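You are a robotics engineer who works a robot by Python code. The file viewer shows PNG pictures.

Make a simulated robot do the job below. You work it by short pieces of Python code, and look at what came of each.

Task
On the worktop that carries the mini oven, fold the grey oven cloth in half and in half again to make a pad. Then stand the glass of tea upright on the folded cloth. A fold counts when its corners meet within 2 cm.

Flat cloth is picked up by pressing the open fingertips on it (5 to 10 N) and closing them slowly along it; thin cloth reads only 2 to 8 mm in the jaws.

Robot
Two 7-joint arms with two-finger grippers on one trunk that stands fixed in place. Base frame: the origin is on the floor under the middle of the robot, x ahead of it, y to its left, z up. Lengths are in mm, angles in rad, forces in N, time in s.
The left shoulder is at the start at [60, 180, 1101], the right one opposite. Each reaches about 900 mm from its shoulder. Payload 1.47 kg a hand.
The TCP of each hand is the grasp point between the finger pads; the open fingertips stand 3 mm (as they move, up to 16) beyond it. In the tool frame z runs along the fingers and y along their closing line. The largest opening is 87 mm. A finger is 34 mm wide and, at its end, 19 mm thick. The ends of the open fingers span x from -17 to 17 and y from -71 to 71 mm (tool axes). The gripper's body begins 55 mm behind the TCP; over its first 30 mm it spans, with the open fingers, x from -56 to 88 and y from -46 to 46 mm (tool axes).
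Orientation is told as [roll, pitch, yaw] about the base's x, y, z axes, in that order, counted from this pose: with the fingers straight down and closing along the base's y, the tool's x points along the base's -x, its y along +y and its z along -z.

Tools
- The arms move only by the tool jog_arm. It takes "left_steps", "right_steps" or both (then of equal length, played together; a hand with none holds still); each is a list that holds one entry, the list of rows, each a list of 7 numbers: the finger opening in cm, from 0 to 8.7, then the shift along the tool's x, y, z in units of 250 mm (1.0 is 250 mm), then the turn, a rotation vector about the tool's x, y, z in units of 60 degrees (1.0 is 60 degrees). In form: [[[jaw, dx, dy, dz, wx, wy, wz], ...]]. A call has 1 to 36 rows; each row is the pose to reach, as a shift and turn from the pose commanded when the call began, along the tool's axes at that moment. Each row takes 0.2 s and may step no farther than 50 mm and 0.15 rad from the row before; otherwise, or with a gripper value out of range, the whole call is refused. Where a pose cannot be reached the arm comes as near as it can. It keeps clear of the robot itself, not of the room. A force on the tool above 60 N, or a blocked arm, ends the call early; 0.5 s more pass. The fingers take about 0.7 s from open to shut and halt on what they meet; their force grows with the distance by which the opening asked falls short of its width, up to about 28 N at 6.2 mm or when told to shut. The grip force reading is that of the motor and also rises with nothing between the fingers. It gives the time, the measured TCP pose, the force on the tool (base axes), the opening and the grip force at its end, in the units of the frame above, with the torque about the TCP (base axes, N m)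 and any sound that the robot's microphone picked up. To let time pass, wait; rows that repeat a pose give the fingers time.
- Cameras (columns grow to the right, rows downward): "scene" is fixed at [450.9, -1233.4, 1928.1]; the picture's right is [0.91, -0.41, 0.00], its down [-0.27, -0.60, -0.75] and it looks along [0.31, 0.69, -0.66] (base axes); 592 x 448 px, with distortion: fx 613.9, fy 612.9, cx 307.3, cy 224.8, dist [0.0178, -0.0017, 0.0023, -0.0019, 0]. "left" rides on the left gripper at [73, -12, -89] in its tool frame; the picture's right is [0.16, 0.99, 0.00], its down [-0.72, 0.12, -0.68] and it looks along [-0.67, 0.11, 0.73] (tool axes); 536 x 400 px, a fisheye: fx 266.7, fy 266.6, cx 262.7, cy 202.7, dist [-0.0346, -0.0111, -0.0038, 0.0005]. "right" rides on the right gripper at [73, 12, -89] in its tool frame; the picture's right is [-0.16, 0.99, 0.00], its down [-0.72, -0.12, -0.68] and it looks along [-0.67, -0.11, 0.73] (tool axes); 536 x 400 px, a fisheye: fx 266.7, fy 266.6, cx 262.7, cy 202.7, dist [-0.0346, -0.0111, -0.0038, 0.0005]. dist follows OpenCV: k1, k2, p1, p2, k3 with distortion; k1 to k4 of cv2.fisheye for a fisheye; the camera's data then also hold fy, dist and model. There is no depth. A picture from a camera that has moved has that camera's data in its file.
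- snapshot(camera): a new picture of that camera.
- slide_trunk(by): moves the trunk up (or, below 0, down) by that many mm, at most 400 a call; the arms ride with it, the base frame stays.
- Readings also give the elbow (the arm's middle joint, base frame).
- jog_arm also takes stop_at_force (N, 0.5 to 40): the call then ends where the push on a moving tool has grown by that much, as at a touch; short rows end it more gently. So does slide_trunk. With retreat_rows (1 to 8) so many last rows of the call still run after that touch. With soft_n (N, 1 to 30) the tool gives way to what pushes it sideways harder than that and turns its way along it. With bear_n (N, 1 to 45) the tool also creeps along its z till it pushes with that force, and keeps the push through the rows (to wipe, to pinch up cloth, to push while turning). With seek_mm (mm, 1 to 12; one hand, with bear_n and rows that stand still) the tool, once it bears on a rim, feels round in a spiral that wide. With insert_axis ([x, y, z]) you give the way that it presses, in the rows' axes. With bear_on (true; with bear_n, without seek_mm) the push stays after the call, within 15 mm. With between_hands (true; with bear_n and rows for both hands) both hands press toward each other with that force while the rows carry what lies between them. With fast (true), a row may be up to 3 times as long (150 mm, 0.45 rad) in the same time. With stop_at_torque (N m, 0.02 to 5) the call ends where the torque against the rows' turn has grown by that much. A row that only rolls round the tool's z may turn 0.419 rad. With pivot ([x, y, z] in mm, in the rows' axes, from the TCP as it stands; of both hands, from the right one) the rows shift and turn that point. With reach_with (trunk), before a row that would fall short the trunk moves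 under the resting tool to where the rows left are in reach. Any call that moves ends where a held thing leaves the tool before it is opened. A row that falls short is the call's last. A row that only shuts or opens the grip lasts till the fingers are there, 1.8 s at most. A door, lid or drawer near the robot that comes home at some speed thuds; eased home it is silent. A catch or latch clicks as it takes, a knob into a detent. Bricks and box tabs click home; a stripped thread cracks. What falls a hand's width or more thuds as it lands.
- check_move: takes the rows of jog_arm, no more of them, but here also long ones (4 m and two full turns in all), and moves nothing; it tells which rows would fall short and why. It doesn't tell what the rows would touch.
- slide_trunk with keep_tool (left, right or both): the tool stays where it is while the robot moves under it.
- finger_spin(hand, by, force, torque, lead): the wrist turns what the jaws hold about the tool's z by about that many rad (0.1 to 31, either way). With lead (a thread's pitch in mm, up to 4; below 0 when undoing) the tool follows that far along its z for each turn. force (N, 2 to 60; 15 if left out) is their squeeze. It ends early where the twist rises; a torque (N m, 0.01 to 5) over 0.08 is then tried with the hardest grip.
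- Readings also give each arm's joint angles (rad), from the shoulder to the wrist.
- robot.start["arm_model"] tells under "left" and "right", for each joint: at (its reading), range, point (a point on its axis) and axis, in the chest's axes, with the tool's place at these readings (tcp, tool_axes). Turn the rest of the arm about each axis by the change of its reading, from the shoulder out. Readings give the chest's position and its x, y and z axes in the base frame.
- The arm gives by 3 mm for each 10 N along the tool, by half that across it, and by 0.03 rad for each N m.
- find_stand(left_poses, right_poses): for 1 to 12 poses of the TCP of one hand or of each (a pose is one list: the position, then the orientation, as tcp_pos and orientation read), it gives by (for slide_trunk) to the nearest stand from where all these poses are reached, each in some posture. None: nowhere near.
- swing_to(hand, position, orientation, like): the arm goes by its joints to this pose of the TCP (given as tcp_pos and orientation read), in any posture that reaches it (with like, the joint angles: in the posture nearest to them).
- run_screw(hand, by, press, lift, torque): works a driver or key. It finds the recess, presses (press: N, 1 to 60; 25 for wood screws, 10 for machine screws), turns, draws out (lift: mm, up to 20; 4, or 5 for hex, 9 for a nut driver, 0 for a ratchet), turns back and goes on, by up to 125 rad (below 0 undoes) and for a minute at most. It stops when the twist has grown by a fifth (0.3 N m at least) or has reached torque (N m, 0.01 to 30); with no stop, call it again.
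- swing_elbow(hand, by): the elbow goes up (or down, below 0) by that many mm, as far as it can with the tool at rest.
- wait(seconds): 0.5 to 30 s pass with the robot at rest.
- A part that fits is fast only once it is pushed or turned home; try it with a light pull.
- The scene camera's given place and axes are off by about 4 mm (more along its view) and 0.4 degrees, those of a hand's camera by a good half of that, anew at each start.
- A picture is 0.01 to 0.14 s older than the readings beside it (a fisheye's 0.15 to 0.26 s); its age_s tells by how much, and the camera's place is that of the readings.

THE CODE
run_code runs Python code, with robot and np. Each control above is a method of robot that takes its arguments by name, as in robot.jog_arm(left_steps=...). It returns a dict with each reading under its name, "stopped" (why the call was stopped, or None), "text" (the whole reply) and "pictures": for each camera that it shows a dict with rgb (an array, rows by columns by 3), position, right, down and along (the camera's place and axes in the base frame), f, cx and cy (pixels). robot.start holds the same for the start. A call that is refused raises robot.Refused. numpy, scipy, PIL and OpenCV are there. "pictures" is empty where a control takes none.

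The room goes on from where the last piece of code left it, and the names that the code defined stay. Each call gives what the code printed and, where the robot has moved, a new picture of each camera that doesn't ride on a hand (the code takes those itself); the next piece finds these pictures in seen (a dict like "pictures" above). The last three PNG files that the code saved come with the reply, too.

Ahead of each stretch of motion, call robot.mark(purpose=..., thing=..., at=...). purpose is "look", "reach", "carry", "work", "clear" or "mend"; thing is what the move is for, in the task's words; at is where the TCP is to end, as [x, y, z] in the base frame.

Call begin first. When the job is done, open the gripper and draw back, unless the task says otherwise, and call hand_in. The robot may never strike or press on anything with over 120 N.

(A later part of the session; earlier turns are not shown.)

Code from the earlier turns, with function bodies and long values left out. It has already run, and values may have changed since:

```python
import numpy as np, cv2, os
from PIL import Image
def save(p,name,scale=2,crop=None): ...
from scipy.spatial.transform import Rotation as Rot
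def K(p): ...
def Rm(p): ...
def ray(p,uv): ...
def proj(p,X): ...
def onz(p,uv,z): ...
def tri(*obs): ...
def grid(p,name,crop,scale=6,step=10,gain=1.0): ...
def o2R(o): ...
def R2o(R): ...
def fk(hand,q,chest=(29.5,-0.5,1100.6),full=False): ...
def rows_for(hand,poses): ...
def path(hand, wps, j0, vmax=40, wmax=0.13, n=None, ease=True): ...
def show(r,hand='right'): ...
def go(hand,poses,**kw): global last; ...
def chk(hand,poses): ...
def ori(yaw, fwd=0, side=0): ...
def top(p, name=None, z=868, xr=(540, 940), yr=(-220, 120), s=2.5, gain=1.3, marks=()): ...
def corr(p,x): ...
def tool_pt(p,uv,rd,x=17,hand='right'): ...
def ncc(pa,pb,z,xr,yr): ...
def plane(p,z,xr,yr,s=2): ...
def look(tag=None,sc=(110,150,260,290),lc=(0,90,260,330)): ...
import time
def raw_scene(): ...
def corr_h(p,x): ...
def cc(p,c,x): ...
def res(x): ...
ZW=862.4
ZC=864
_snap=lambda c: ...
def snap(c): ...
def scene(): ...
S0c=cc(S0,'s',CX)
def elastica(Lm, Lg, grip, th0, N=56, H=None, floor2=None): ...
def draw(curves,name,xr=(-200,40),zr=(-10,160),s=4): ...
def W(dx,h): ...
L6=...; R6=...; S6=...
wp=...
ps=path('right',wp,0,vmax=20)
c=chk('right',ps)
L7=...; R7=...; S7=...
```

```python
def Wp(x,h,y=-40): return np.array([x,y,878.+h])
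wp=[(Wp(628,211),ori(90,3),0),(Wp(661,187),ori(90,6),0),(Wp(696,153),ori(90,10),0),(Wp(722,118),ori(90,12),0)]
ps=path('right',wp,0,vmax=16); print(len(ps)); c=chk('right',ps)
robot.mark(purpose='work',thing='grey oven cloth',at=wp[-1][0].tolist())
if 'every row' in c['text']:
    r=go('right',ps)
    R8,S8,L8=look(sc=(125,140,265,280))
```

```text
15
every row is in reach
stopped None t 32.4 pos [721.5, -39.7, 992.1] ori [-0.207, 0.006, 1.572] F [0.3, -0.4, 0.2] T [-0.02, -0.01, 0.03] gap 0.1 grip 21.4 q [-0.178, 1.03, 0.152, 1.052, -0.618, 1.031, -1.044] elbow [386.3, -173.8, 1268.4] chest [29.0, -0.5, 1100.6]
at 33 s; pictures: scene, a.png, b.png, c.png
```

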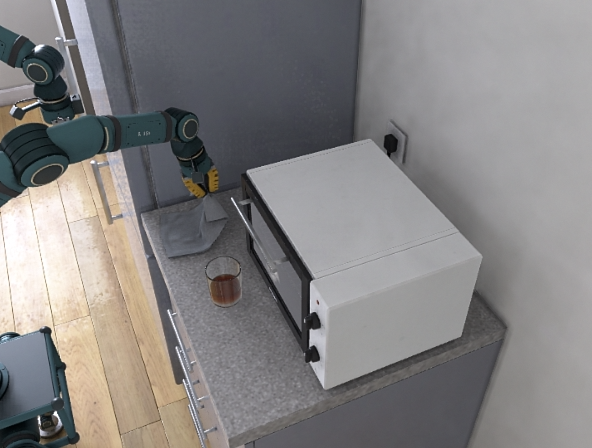

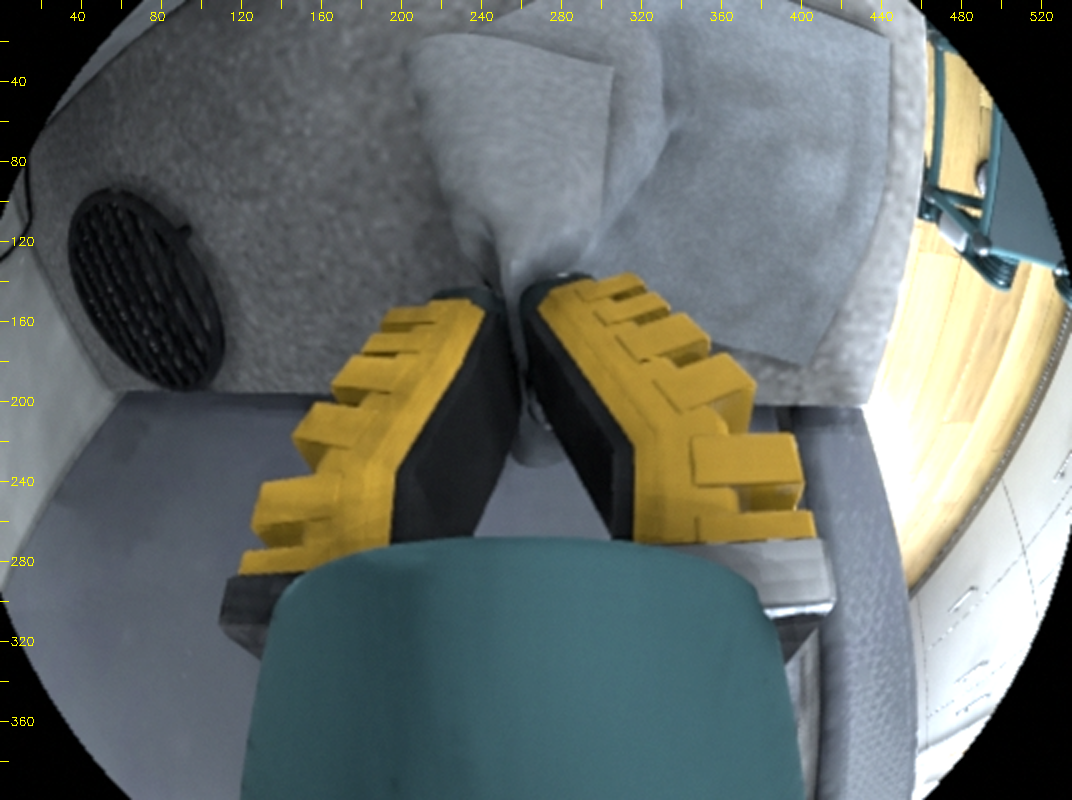

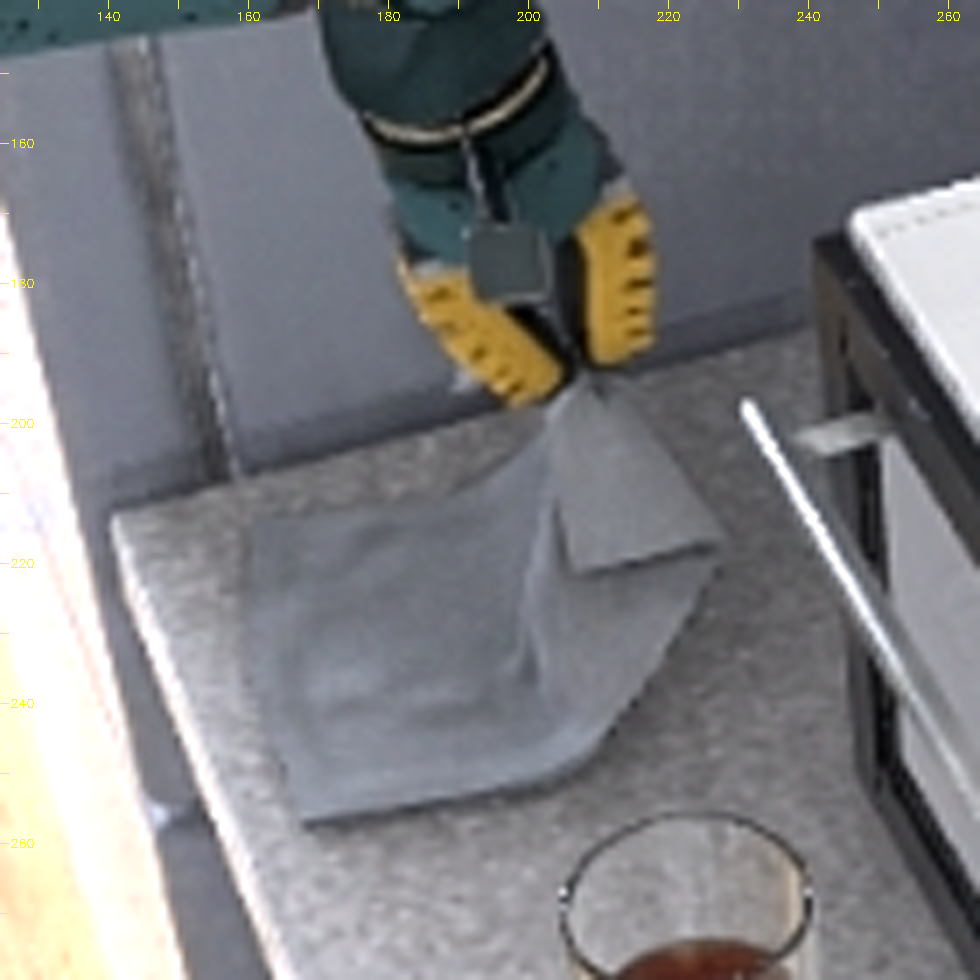

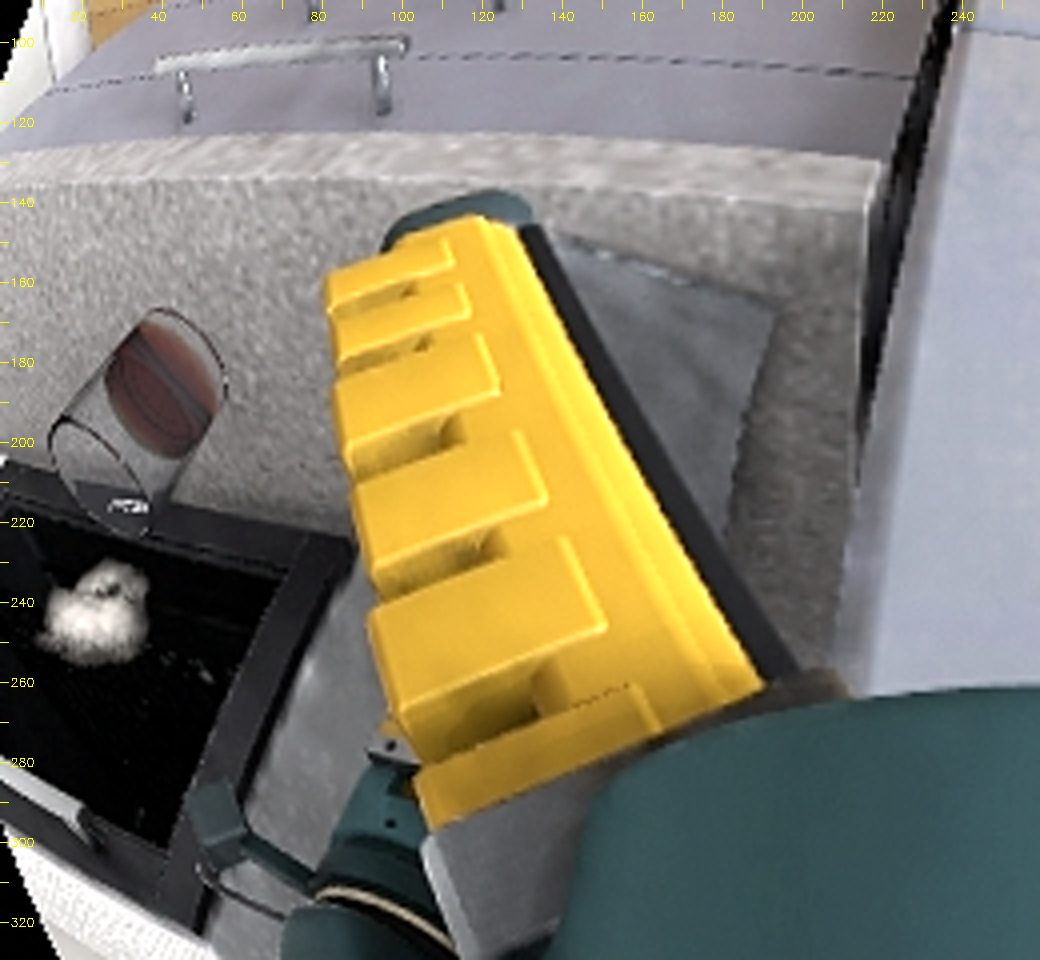

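```python
A=tri((R8,(444.5,19)),(S8,(167.5,257))); B=tri((R8,(402,182)),(L8,(193,165.5))); print(A,B)
A=onz(R8,(444.5,19),ZC); B=onz(R8,(402,182),ZC); print(A,B,onz(L8,(193,165.5),ZC),onz(S8,(167.5,257),ZC),np.linalg.norm(A-B),np.degrees(np.arctan2(*(B-A)[:2])))
print('ear',tri((R8,(306,33)),(S8,(206.5,221.5))),tri((R8,(205,25)),(S8,(227.5,217))))
top(R8,'a.png',z=ZC,xr=(560,800),yr=(-150,100),s=4); top(S8,'b.png',z=ZC,xr=(560,800),yr=(-150,100),s=4,gain=1.6); top(L8,'c.png',z=ZC,xr=(560,800),yr=(-150,100),s=4,gain=1.6)
```

```text
(array([ 590. , -110.7,  866.8]), [np.float64(0.3), np.float64(0.3)]) (array([614.4,  56.6, 864.3]), [np.float64(1.9), np.float64(1.9)])
[ 588.953 -110.823  864.   ] [615.2844  58.6679 864.    ] [612.8929  55.3948 864.    ] [ 590.0679 -107.4657  864.    ] 171.52409287410427 8.830633826295475
ear (array([701. , -94.5, 929.9]), [np.float64(0.0), np.float64(0.0)]) (array([ 751.9, -108.1,  937.7]), [np.float64(0.6), np.float64(0.6)])
at 33 s; pictures: a.png, b.png, c.png
```

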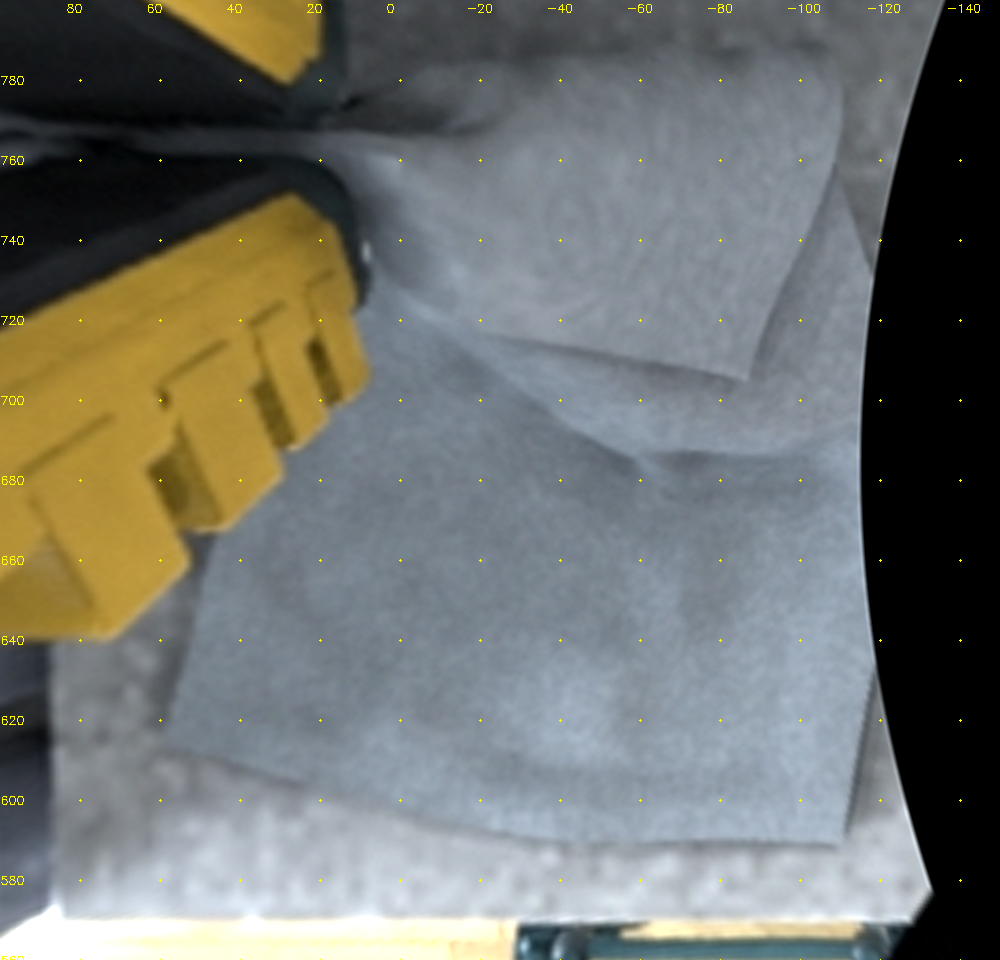

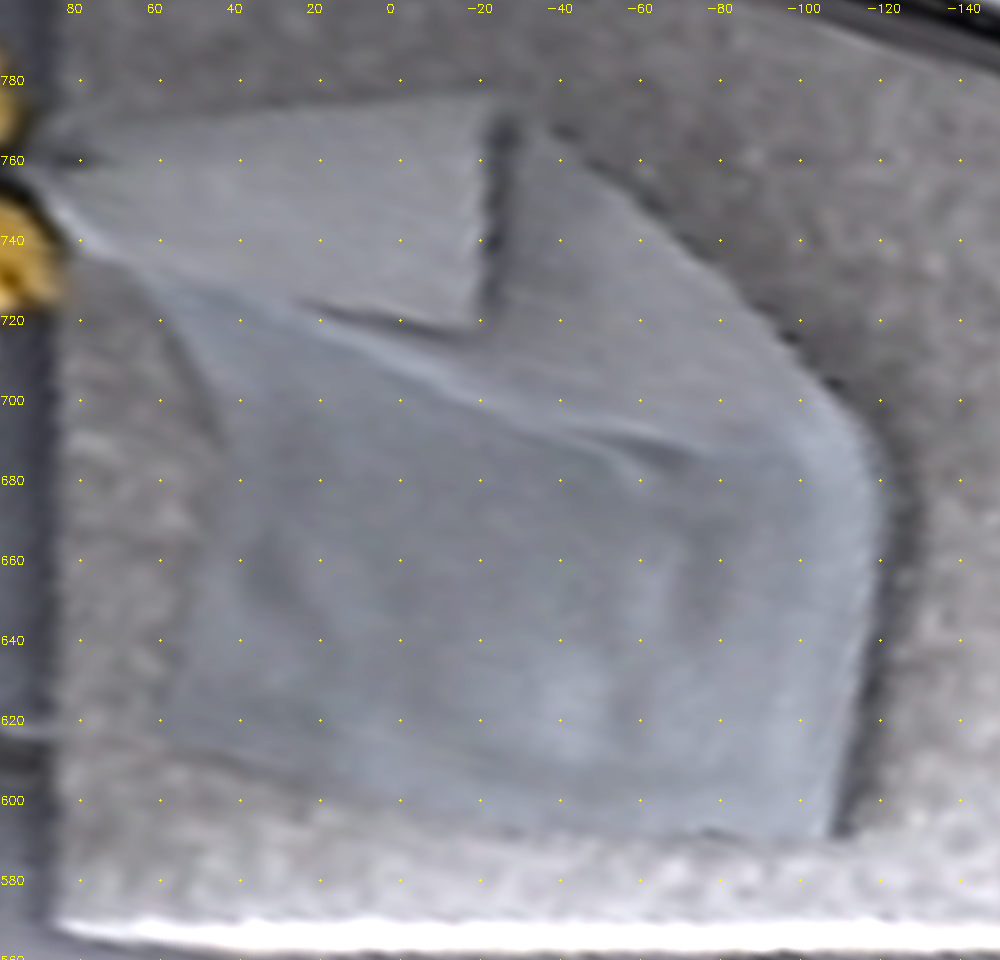

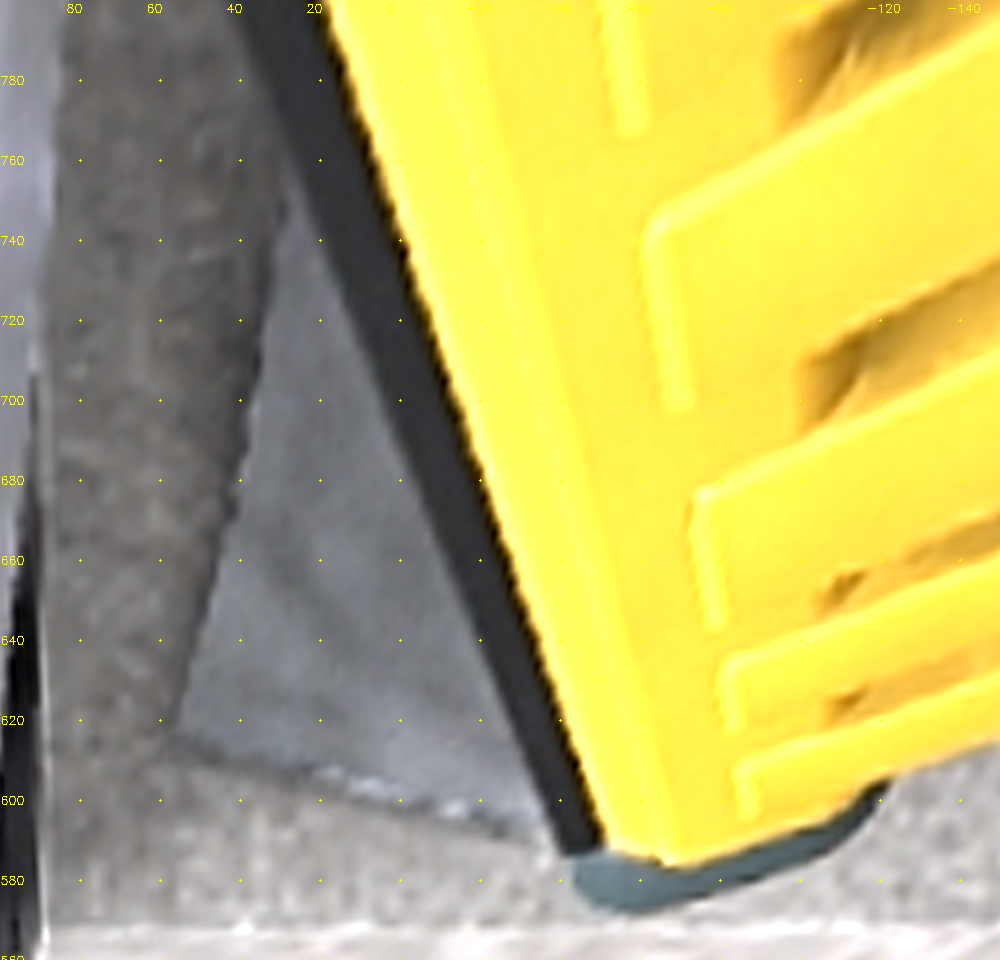

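```python
az=np.radians(-9.0); u=np.array([np.cos(az),np.sin(az),0]); v=np.array([-u[1],u[0],0])
F=np.array([601.7,-26.5,878])+1.5*v
wp=[(W(100,114),ori(86,5),0),(W(80,100),ori(83,-2),0),(W(62,79),ori(81,-8),0),(W(48,56),ori(81,-12),0)]
ps=path('right',wp,0,vmax=13,wmax=0.06); print(len(ps)); c=chk('right',ps)
robot.mark(purpose='work',thing='grey oven cloth',at=wp[-1][0].tolist())
if 'every row' in c['text']:
    r=go('right',ps)
    R9,S9,L9=look(sc=(125,150,255,280))
```

```text
12
every row is in reach
stopped None t 35.3 pos [647.7, -33.5, 931.5] ori [0.214, 0.036, 1.421] F [0.0, -0.7, 0.5] T [-0.02, 0.01, 0.04] gap 0.1 grip 20.8 q [-0.147, 1.138, 0.168, 1.025, -0.449, 1.326, -0.951] elbow [400.6, -166.0, 1231.9] chest [29.1, -0.5, 1100.6]
at 36 s; pictures: scene, a.png, b.png, c.png
```

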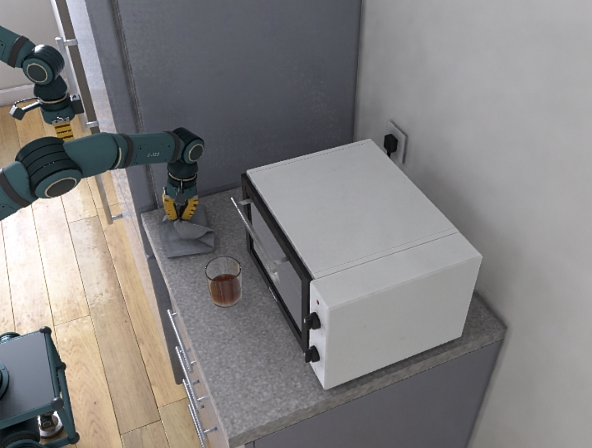

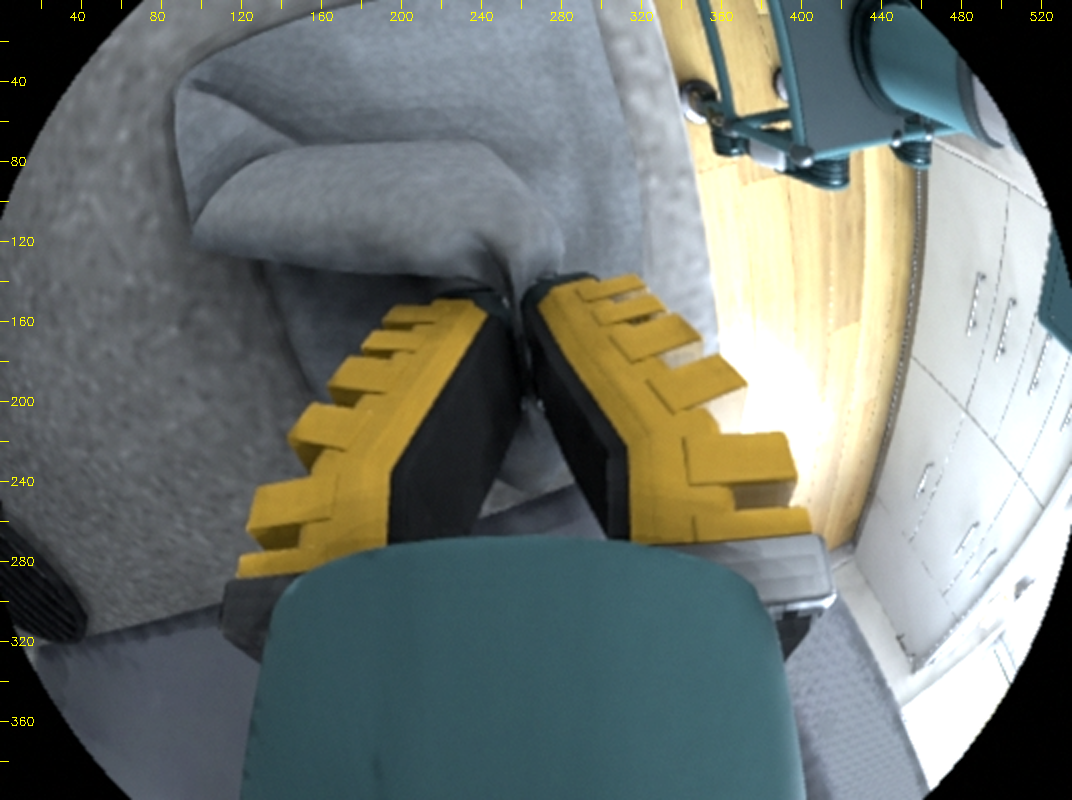

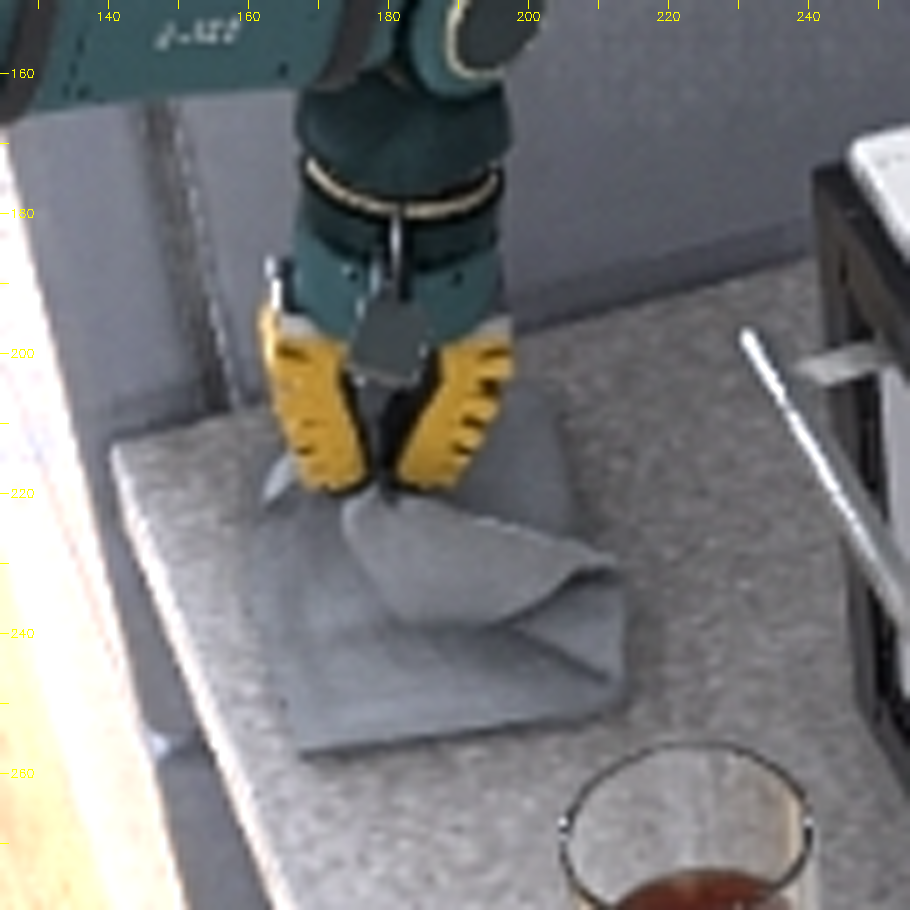

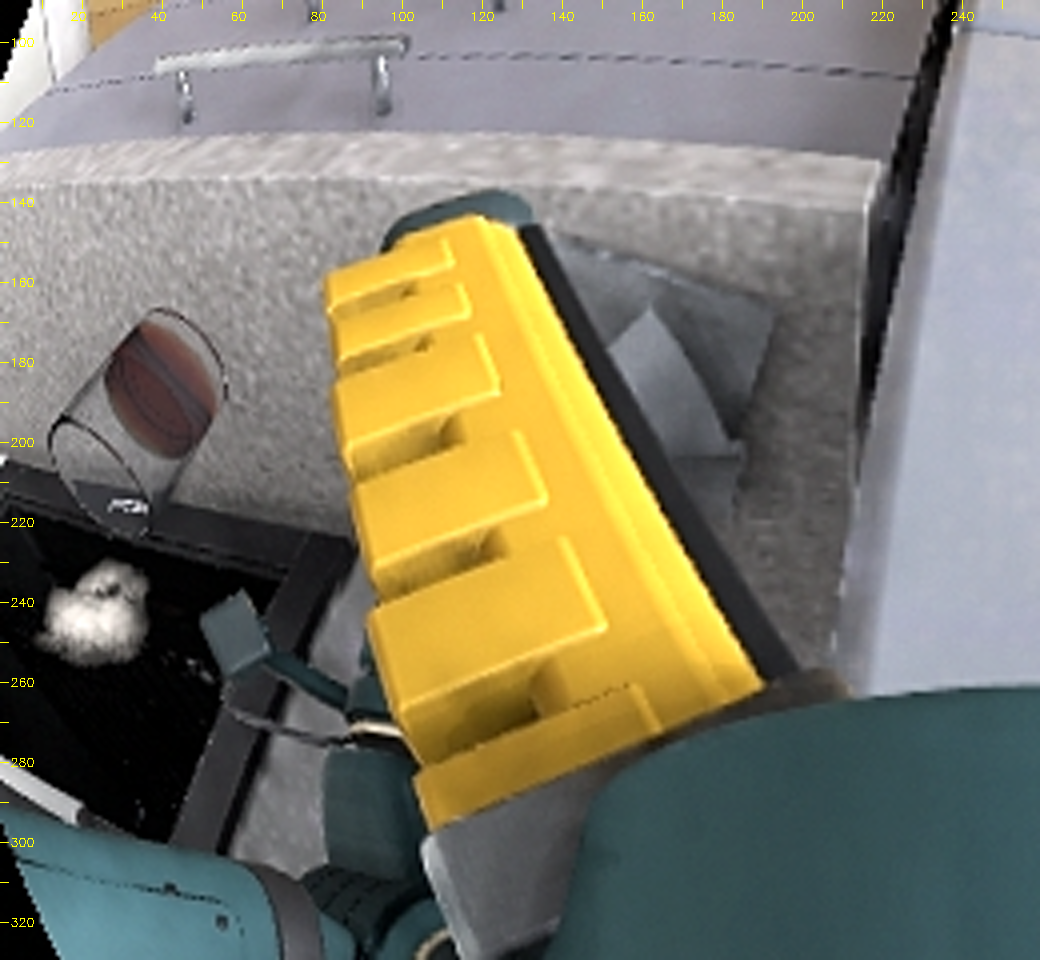

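```python
print('crease R',tri((R9,(95,38)),(S9,(212,247))))
print('inner',tri((R9,(150,72)),(S9,(198,239))))
print('nose',tri((R9,(97,119)),(S9,(211,230))))
print('corner R',tri((R9,(243,71)),(S9,(182,238))))
print('corner L',tri((L9,(162.5,166)),(S9,(161.5,221.5))))
print('L nose',onz(L9,(185,202),875),onz(L9,(185,202),890))
grid(R9,'a.png',(70,0,330,200),4,10,gain=1.6)
grid(S9,'b.png',(155,195,225,265),14,10,gain=1.7)
grid(L9,'c.png',(130,140,220,240),9,10,gain=1.7)
```

```text
crease R (array([ 698.9, -128.1,  873.5]), [np.float64(0.6), np.float64(0.6)])
inner (array([676.1, -91.5, 879.3]), [np.float64(2.0), np.float64(2.0)])
nose (array([711.9, -85.5, 891.2]), [np.float64(0.8), np.float64(0.8)])
corner R (array([636.1, -71. , 879.5]), [np.float64(2.8), np.float64(2.8)])
corner L (array([607.9,  10.8, 879.8]), [np.float64(0.1), np.float64(0.1)])
L nose [681.4839  43.0119 875.    ] [666.8555  46.9019 890.    ]
at 36 s; pictures: a.png, b.png, c.png
```

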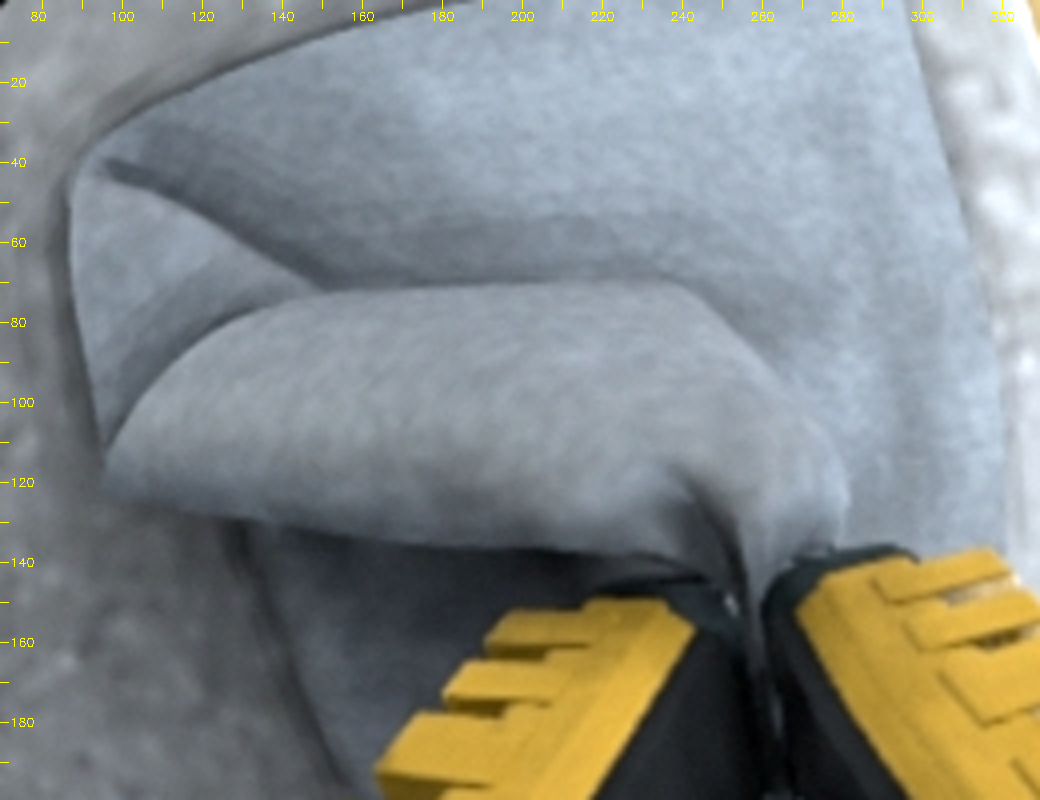

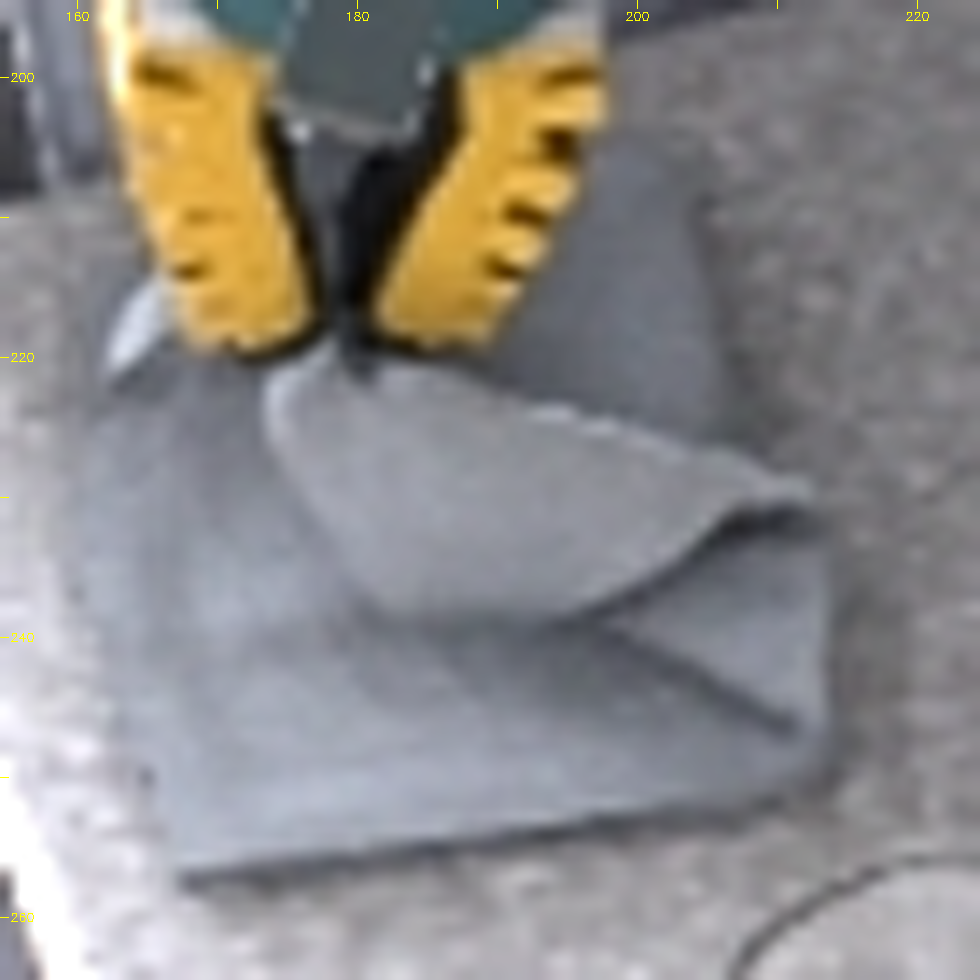

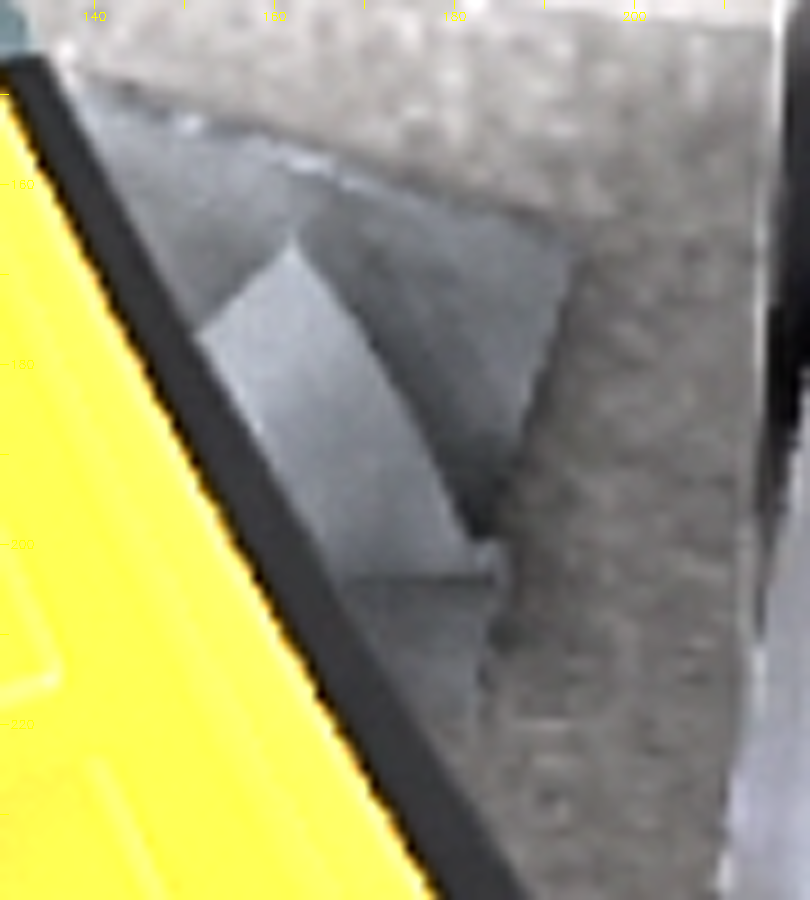

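```python
import sys, scipy, os
print(sys.version, np.__version__, scipy.__version__, os.cpu_count())
import importlib.util
for m in ('numba','torch','jax','cffi'): print(m, importlib.util.find_spec(m) is not None)
import scipy.sparse as sp, scipy.linalg as sla
t=time.time(); A_=np.random.rand(450,450); B_=np.random.rand(450,3)
for _ in range(1000): A_@B_
print(time.time()-t)
print(onz(R9,(88,50),870),onz(R9,(93,95),870),onz(R9,(128,130),870),onz(R9,(152,192),870),onz(S9,(203,205),870))
```

```text
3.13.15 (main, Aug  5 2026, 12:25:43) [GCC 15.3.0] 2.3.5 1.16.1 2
numba False
torch False
jax False
cffi False
0.24096083641052246
[ 707.9265 -124.6541  870.    ] [718.3205 -97.492  870.    ] [709.6667 -65.4494 870.    ] [719.8499 -18.0517 870.    ] [727.8572  42.9877 870.    ]
at 36 s; pictures: none, as the robot has not moved
```

```python
from scipy.spatial import cKDTree
import copy
class Cloth:
    def __init__(s,X,Lg=12,shear=0.3,mu=0.45,mucc=0.5,th=2.2,dt=0.001,damp=6):
        s.X=X.copy(); s.V=np.zeros_like(X); s.n,s.m=X.shape[:2]
        s.hx=254/(s.n-1); s.hy=167.5/(s.m-1); s.Lg=Lg; s.shear=shear; s.mu=mu; s.mucc=mucc; s.th=th; s.dt=dt; s.damp=damp
        I=np.arange(s.n*s.m).reshape(s.n,s.m); s.I=I; T=[]
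        for i in range(s.n-1):
            for j in range(s.m-1):
                a,b,c,d=I[i,j],I[i+1,j],I[i+1,j+1],I[i,j+1]
                T+=[(a,b,c),(a,c,d)] if (i+j)%2 else [(a,b,d),(b,c,d)]
        s.T=np.array(T); ii,jj=np.meshgrid(np.arange(s.n),np.arange(s.m),indexing='ij'); s.U=np.stack([ii*s.hx,jj*s.hy],-1).reshape(-1,2).astype(float); s.TU=s.U[s.T].mean(1)
        D2=lambda k,h: sp.diags([1,-2,1],[0,1,2],shape=(k-2,k))/h**2
        D1=lambda k,h: sp.diags([-1,1],[0,1],shape=(k-1,k))/h
        Dx=sp.kron(D2(s.n,s.hx),sp.eye(s.m));Dy=sp.kron(sp.eye(s.n),D2(s.m,s.hy));Dxy=sp.kron(D1(s.n,s.hx),D1(s.m,s.hy))
        s.KB=(Dx.T@Dx+Dy.T@Dy+2*Dxy.T@Dxy).tocsr()
        s.groups=[]
        for par in (0,1):
            a=I[par:-1:2];b=I[par+1::2]; s.groups.append((a.ravel(),b.ravel(),s.hx,1.))
            a=I[:,par:-1:2];b=I[:,par+1::2]; s.groups.append((a.ravel(),b.ravel(),s.hy,1.))
        dg=np.hypot(s.hx,s.hy)
        for par in (0,1):
            a=np.r_[I[par:-1:2,:-1].ravel()];b=np.r_[I[par+1::2,1:].ravel()]; s.groups.append((a,b,dg,None))
            a=np.r_[I[par:-1:2,1:].ravel()];b=np.r_[I[par+1::2,:-1].ravel()]; s.groups.append((a,b,dg,None))
        s.X=s.X.reshape(-1,3); s.V=s.V.reshape(-1,3); s.k=0; s.pin=None; s.pairs=None
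    def broad(s):
        C=s.X[s.T].mean(1); M=cKDTree(s.X).sparse_distance_matrix(cKDTree(C),8.5,output_type='ndarray')
        vi,ti=M['i'],M['j']; ok=np.linalg.norm(s.U[vi]-s.TU[ti],axis=1)>16; vi,ti=vi[ok],ti[ok]
        if len(vi)==0: s.pairs=None; return
        t=s.T[ti]; a,b,c=s.X[t[:,0]],s.X[t[:,1]],s.X[t[:,2]]; e1,e2=b-a,c-a; n=np.cross(e1,e2); n/=np.linalg.norm(n,axis=1)[:,None]+1e-9
        w=s.X[vi]-a; d=(w*n).sum(1); d11,d12,d22=(e1*e1).sum(1),(e1*e2).sum(1),(e2*e2).sum(1); w1,w2=(w*e1).sum(1),(w*e2).sum(1); den=d11*d22-d12**2+1e-9
        b1=(d22*w1-d12*w2)/den; b2=(d11*w2-d12*w1)/den; B=np.stack([1-b1-b2,b1,b2],1)
        ok=(B.min(1)>-0.08)&(abs(d)<s.th+2.0)
        if not ok.any(): s.pairs=None; return
        B=np.clip(B[ok],0,1); B/=B.sum(1)[:,None]; N=len(B)
        J=sp.csr_matrix((np.c_[np.ones(N),-B].ravel(),(np.repeat(np.arange(N),4),np.c_[vi[ok],t[ok]].ravel())),shape=(N,len(s.X)))
        s.pairs=(J,J.T.tocsr(),n[ok]*np.sign(d[ok])[:,None],1/(1+(B*B).sum(1)))
    def step(s,pinX=None,hand=None):
        dt=s.dt; X0=s.X
        s.V=s.V*(1-s.damp*dt)-dt*9810*s.Lg**3*(s.KB@X0); s.V[:,2]-=9810*dt
        X=X0+s.V*dt
        if pinX is not None: X[s.pin]=pinX
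        for a,b,L,k in s.groups:
            d=X[b]-X[a]; l=np.sqrt(np.einsum('ij,ij->i',d,d)); c=d*(0.5*(k or s.shear)*(1-L/l))[:,None]; X[a]+=c; X[b]-=c
        if s.k%4==0: s.broad()
        s.k+=1
        if s.pairs:
            J,JT,n,w=s.pairs; pen=np.clip(s.th-np.einsum('ij,ij->i',J@X,n),0,0.3); rel=J@(X-X0); tg=rel-n*np.einsum('ij,ij->i',rel,n)[:,None]; tl=np.sqrt(np.einsum('ij,ij->i',tg,tg))+1e-12
            X+=JT@((n*pen[:,None]-tg*np.minimum(1,s.mucc*pen/tl)[:,None])*(0.45*w)[:,None])
        if hand is not None:
            P,R,g=hand; q=(X-P)@R; yy=abs(q[:,1])-g/2
            inn=np.stack([17+1-abs(q[:,0]),yy+1,np.minimum(15+1-q[:,2],q[:,2]+60),19+0.4*np.clip(10-q[:,2],0,50)-yy],1); hit=inn.min(1)>0
            if s.pin is not None: hit[s.pin]=False
            if hit.any():
                k=inn[hit].argmin(1); d=np.minimum(inn[hit].min(1),0.3); qq=q[hit]; dq=np.zeros_like(qq)
                dq[:,0]=(k==0)*np.sign(qq[:,0])*d; dq[:,1]=((k==3)*1.-(k==1))*np.sign(qq[:,1])*d; dq[:,2]=(k==2)*d; X[hit]+=dq@R.T
        pen=ZW+s.th/2-X[:,2]; on=(pen>0)&(X[:,0]>569)&(pen<5)
        d=(X-X0)[on,:2]; l=np.sqrt((d*d).sum(1))+1e-12; X[on,:2]-=d*np.minimum(1,s.mu*pen[on]/l)[:,None]; X[on,2]+=pen[on]
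        if pinX is not None: X[s.pin]=pinX
        s.V=(X-X0)/dt; s.X=X
    def move(s,wps,speed=90):
        for P,R in wps:
            P=np.array(P,float); P0,R0=s.P,s.R; rv=Rot.from_matrix(R0.T@R).as_rotvec(); n=max(int(max(np.linalg.norm(P-P0),60*np.linalg.norm(rv))/speed/s.dt),1)
            Rs=Rot.from_rotvec(np.outer(np.arange(1,n+1)/n,rv)).as_matrix()
            for k in range(n):
                s.P=P0+(P-P0)*(k+1)/n; s.R=R0@Rs[k]; s.step(s.P+s.loc@s.R.T if s.pin is not None else None,(s.P,s.R,s.g))
    def rest(s,t,hand=True):
        for k in range(int(t/s.dt)): s.step(s.P+s.loc@s.R.T if s.pin is not None else None,(s.P,s.R,s.g) if hand else None)
    def pinch(s,P,R,g,over=9,extra=4):
        # vertices between and under the fingertips are drawn up into a ridge
        s.P=np.array(P,float); s.R=R; q=(s.X-s.P)@R; sel=(abs(q[:,0])<17.5)&(abs(q[:,1])<g/2+over); s.pin=np.where(sel)[0]; q0=q[sel]
        lay=np.clip((s.X[sel,2]-ZW-s.th/2),0,3*s.th); lay=np.round(lay/s.th)*s.th
        y=q0[:,1]; r=1.1+lay; sd=g/2-abs(y); q1=q0.copy()
        q1[:,1]=np.sign(y)*np.where(sd>0,r*np.minimum(1,abs(y)/3),r-sd); q1[:,2]=q0[:,2]-np.clip(sd,0,None)
        n=500
        for k in range(n):
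            f=(k+1)/n; q=q0.copy(); q[:,1]=q0[:,1]+(q1[:,1]-q0[:,1])*f; q[:,2]=q0[:,2]+(q1[:,2]-q0[:,2])*np.sqrt(1-(1-f)**2); s.step(s.P+q@R.T,None)
        s.loc=q1; s.g=4+2*lay.max()
    def release(s,g=30,up=50):
        s.pin=None; g0=s.g
        for k in range(300): s.g=g0+(g-g0)*(k+1)/300; s.step(None,(s.P,s.R,s.g))
        s.move([(s.P+[0,0,up],s.R)]); s.rest(0.4,False)
    def corners(s): return s.X[[s.I[0,0],s.I[0,-1],s.I[-1,0],s.I[-1,-1]]].round()
def render(c,view='top',size=330):
    if view=='top': Q=np.stack([(110-c.X[:,1]),(800-c.X[:,0]),c.X[:,2]],1)*size/280
    else:
        M=Rm(S0c); q=(c.X-[660,-35,900])@M.T; Q=np.stack([q[:,0]+140,q[:,1]+130,-q[:,2]],1)*size/280
    im=np.full((size,size,3),235,np.uint8); tr=Q[c.T]; n=np.cross(tr[:,1]-tr[:,0],tr[:,2]-tr[:,0]); n/=np.linalg.norm(n,axis=1)[:,None]+1e-9
    bd=((c.U[:,0]<1e-6)|(c.U[:,0]>253.9)|(c.U[:,1]<1e-6)|(c.U[:,1]>167.4))
    for k in np.argsort(tr[:,:,2].mean(1)):
        sh=0.35+0.65*abs(n[k]@[0.3,-0.3,0.9]); col=np.array([120,150,230] if n[k,2]>0 else [230,170,110])*sh
        pts=(tr[k,:,:2]*4).astype(np.int32); cv2.fillConvexPoly(im,pts,col.tolist(),8,2)
        b=bd[c.T[k]]
        if b.sum()==2: cv2.line(im,tuple(pts[b][0].tolist()),tuple(pts[b][1].tolist()),(0,0,0),1,8,2)
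    return im
def sheet(cs,name): Image.fromarray(np.vstack([np.hstack([render(c,v_) for c in cs]) for v_ in('top','scene')])).save(name)
def fresh(**kw):
    a=np.radians(6.3); uu=np.array([np.cos(a),np.sin(a),0]); vv=np.array([-uu[1],uu[0],0])
    X=np.array([609.9,-122.2,ZW+1.1])+np.linspace(0,254,28)[:,None,None]*uu+np.linspace(0,167.5,19)[None,:,None]*vv
    return Cloth(X,**kw)
def replay1(**kw):
    c=fresh(**kw); out=[]
    c.pinch([623.5,-34.8,878.6],ori(96.3),33,over=8); c.rest(.2); out.append(copy.deepcopy(c)); print('pinch',c.corners().tolist())
    c.move([((620,-35,896),ori(96.3)),((573,-40,931),ori(96.3))]); c.rest(.3); out.append(copy.deepcopy(c)); print('R4',c.corners().tolist())
    c.move([((578,-40,992.5),ori(96.3))]); c.rest(.3); out.append(copy.deepcopy(c)); print('R5',c.corners().tolist())
    c.move([((601,-41,996),ori(96)),((626,-39,990),ori(95)),((646,-38,975),ori(95)),((664,-36,953),ori(95)),((676,-36,930),ori(95,-2)),((683,-36,907),ori(95,-3))]); c.rest(.3); out.append(copy.deepcopy(c)); print('R6',c.corners().tolist())
    return out
t=time.time(); o1=replay1(); print(time.time()-t); sheet(o1,'a.png')
```

```text
pinch [[598.0, -117.0, 864.0], [582.0, 34.0, 864.0], [851.0, -95.0, 864.0], [832.0, 72.0, 864.0]]
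R4 [[549.0, -76.0, 867.0], [536.0, -1.0, 880.0], [783.0, -100.0, 864.0], [761.0, 67.0, 864.0]]
R5 [[547.0, -75.0, 931.0], [538.0, 8.0, 947.0], [741.0, -104.0, 864.0], [720.0, 62.0, 864.0]]
R6 [[656.0, -76.0, 868.0], [647.0, 12.0, 869.0], [741.0, -104.0, 864.0], [720.0, 62.0, 864.0]]
11.040949821472168
at 36 s; pictures: a.png
```

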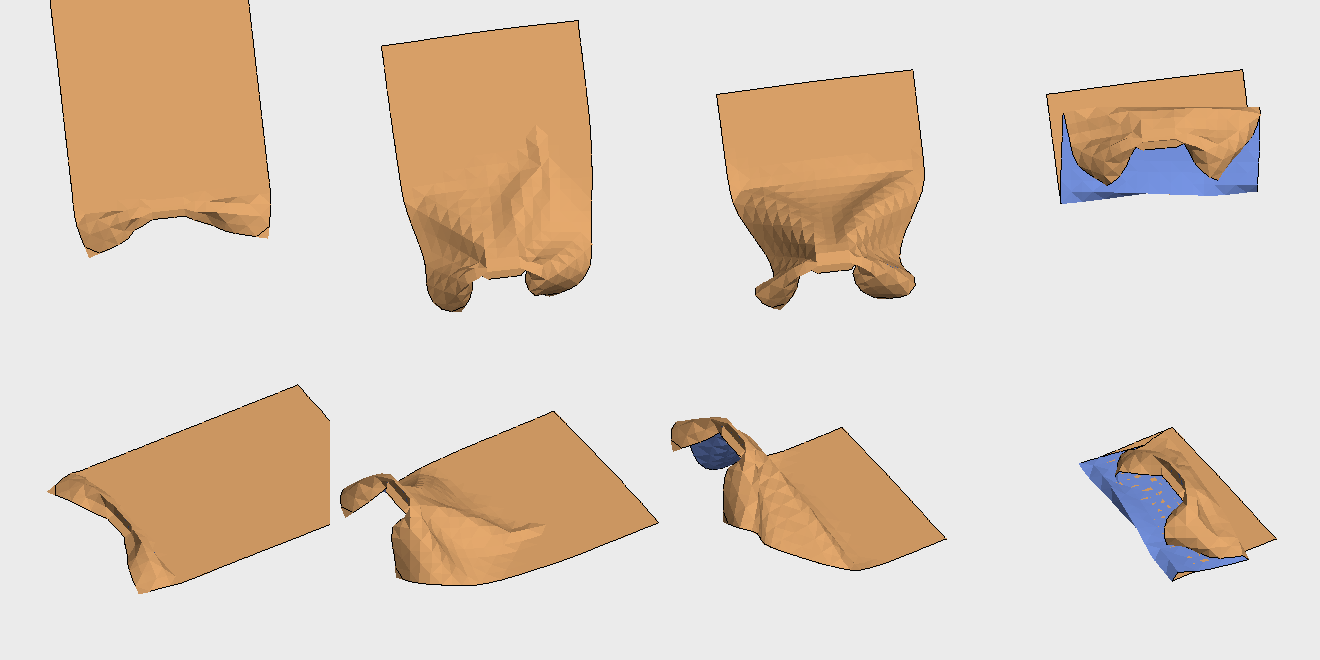

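```python
print('real R4 (539,-95,880) (525,3,886) far (778,-110) (763,60); R5 (547,-97,941) far (731,-117) (720,53); R6 (644,-97,874) (633,16,878)')
res_={}
for i,kw in enumerate([dict(Lg=16,shear=0.3),dict(Lg=14,shear=0.02),dict(Lg=19,shear=0.05)]):
    print(kw); res_[i]=replay1(**kw); sheet(res_[i],'abc'[i]+'.png')
```

```text
real R4 (539,-95,880) (525,3,886) far (778,-110) (763,60); R5 (547,-97,941) far (731,-117) (720,53); R6 (644,-97,874) (633,16,878)
{'Lg': 16, 'shear': 0.3}
pinch [[598.0, -117.0, 864.0], [581.0, 35.0, 864.0], [852.0, -95.0, 864.0], [832.0, 71.0, 864.0]]
R4 [[537.0, -88.0, 876.0], [525.0, 12.0, 895.0], [782.0, -101.0, 864.0], [762.0, 66.0, 864.0]]
R5 [[527.0, -63.0, 944.0], [530.0, 19.0, 963.0], [742.0, -104.0, 864.0], [722.0, 62.0, 864.0]]
R6 [[662.0, -111.0, 868.0], [654.0, 32.0, 869.0], [742.0, -104.0, 864.0], [722.0, 62.0, 864.0]]
{'Lg': 14, 'shear': 0.02}
pinch [[609.0, -118.0, 864.0], [591.0, 40.0, 864.0], [862.0, -93.0, 864.0], [844.0, 71.0, 864.0]]
R4 [[552.0, -72.0, 854.0], [550.0, -20.0, 858.0], [791.0, -99.0, 864.0], [768.0, 66.0, 864.0]]
R5 [[546.0, -51.0, 918.0], [550.0, -24.0, 921.0], [752.0, -103.0, 864.0], [728.0, 63.0, 864.0]]
R6 [[652.0, -107.0, 868.0], [647.0, 28.0, 869.0], [754.0, -103.0, 864.0], [730.0, 63.0, 864.0]]
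{'Lg': 19, 'shear': 0.05}
pinch [[604.0, -118.0, 864.0], [586.0, 38.0, 864.0], [858.0, -94.0, 864.0], [838.0, 71.0, 864.0]]
R4 [[537.0, -88.0, 869.0], [525.0, 4.0, 881.0], [785.0, -100.0, 864.0], [764.0, 67.0, 864.0]]
R5 [[529.0, -72.0, 933.0], [525.0, 6.0, 950.0], [748.0, -103.0, 864.0], [725.0, 63.0, 864.0]]
R6 [[669.0, -115.0, 868.0], [655.0, 37.0, 872.0], [750.0, -103.0, 864.0], [727.0, 63.0, 864.0]]
at 36 s; pictures: a.png, b.png, c.png
```

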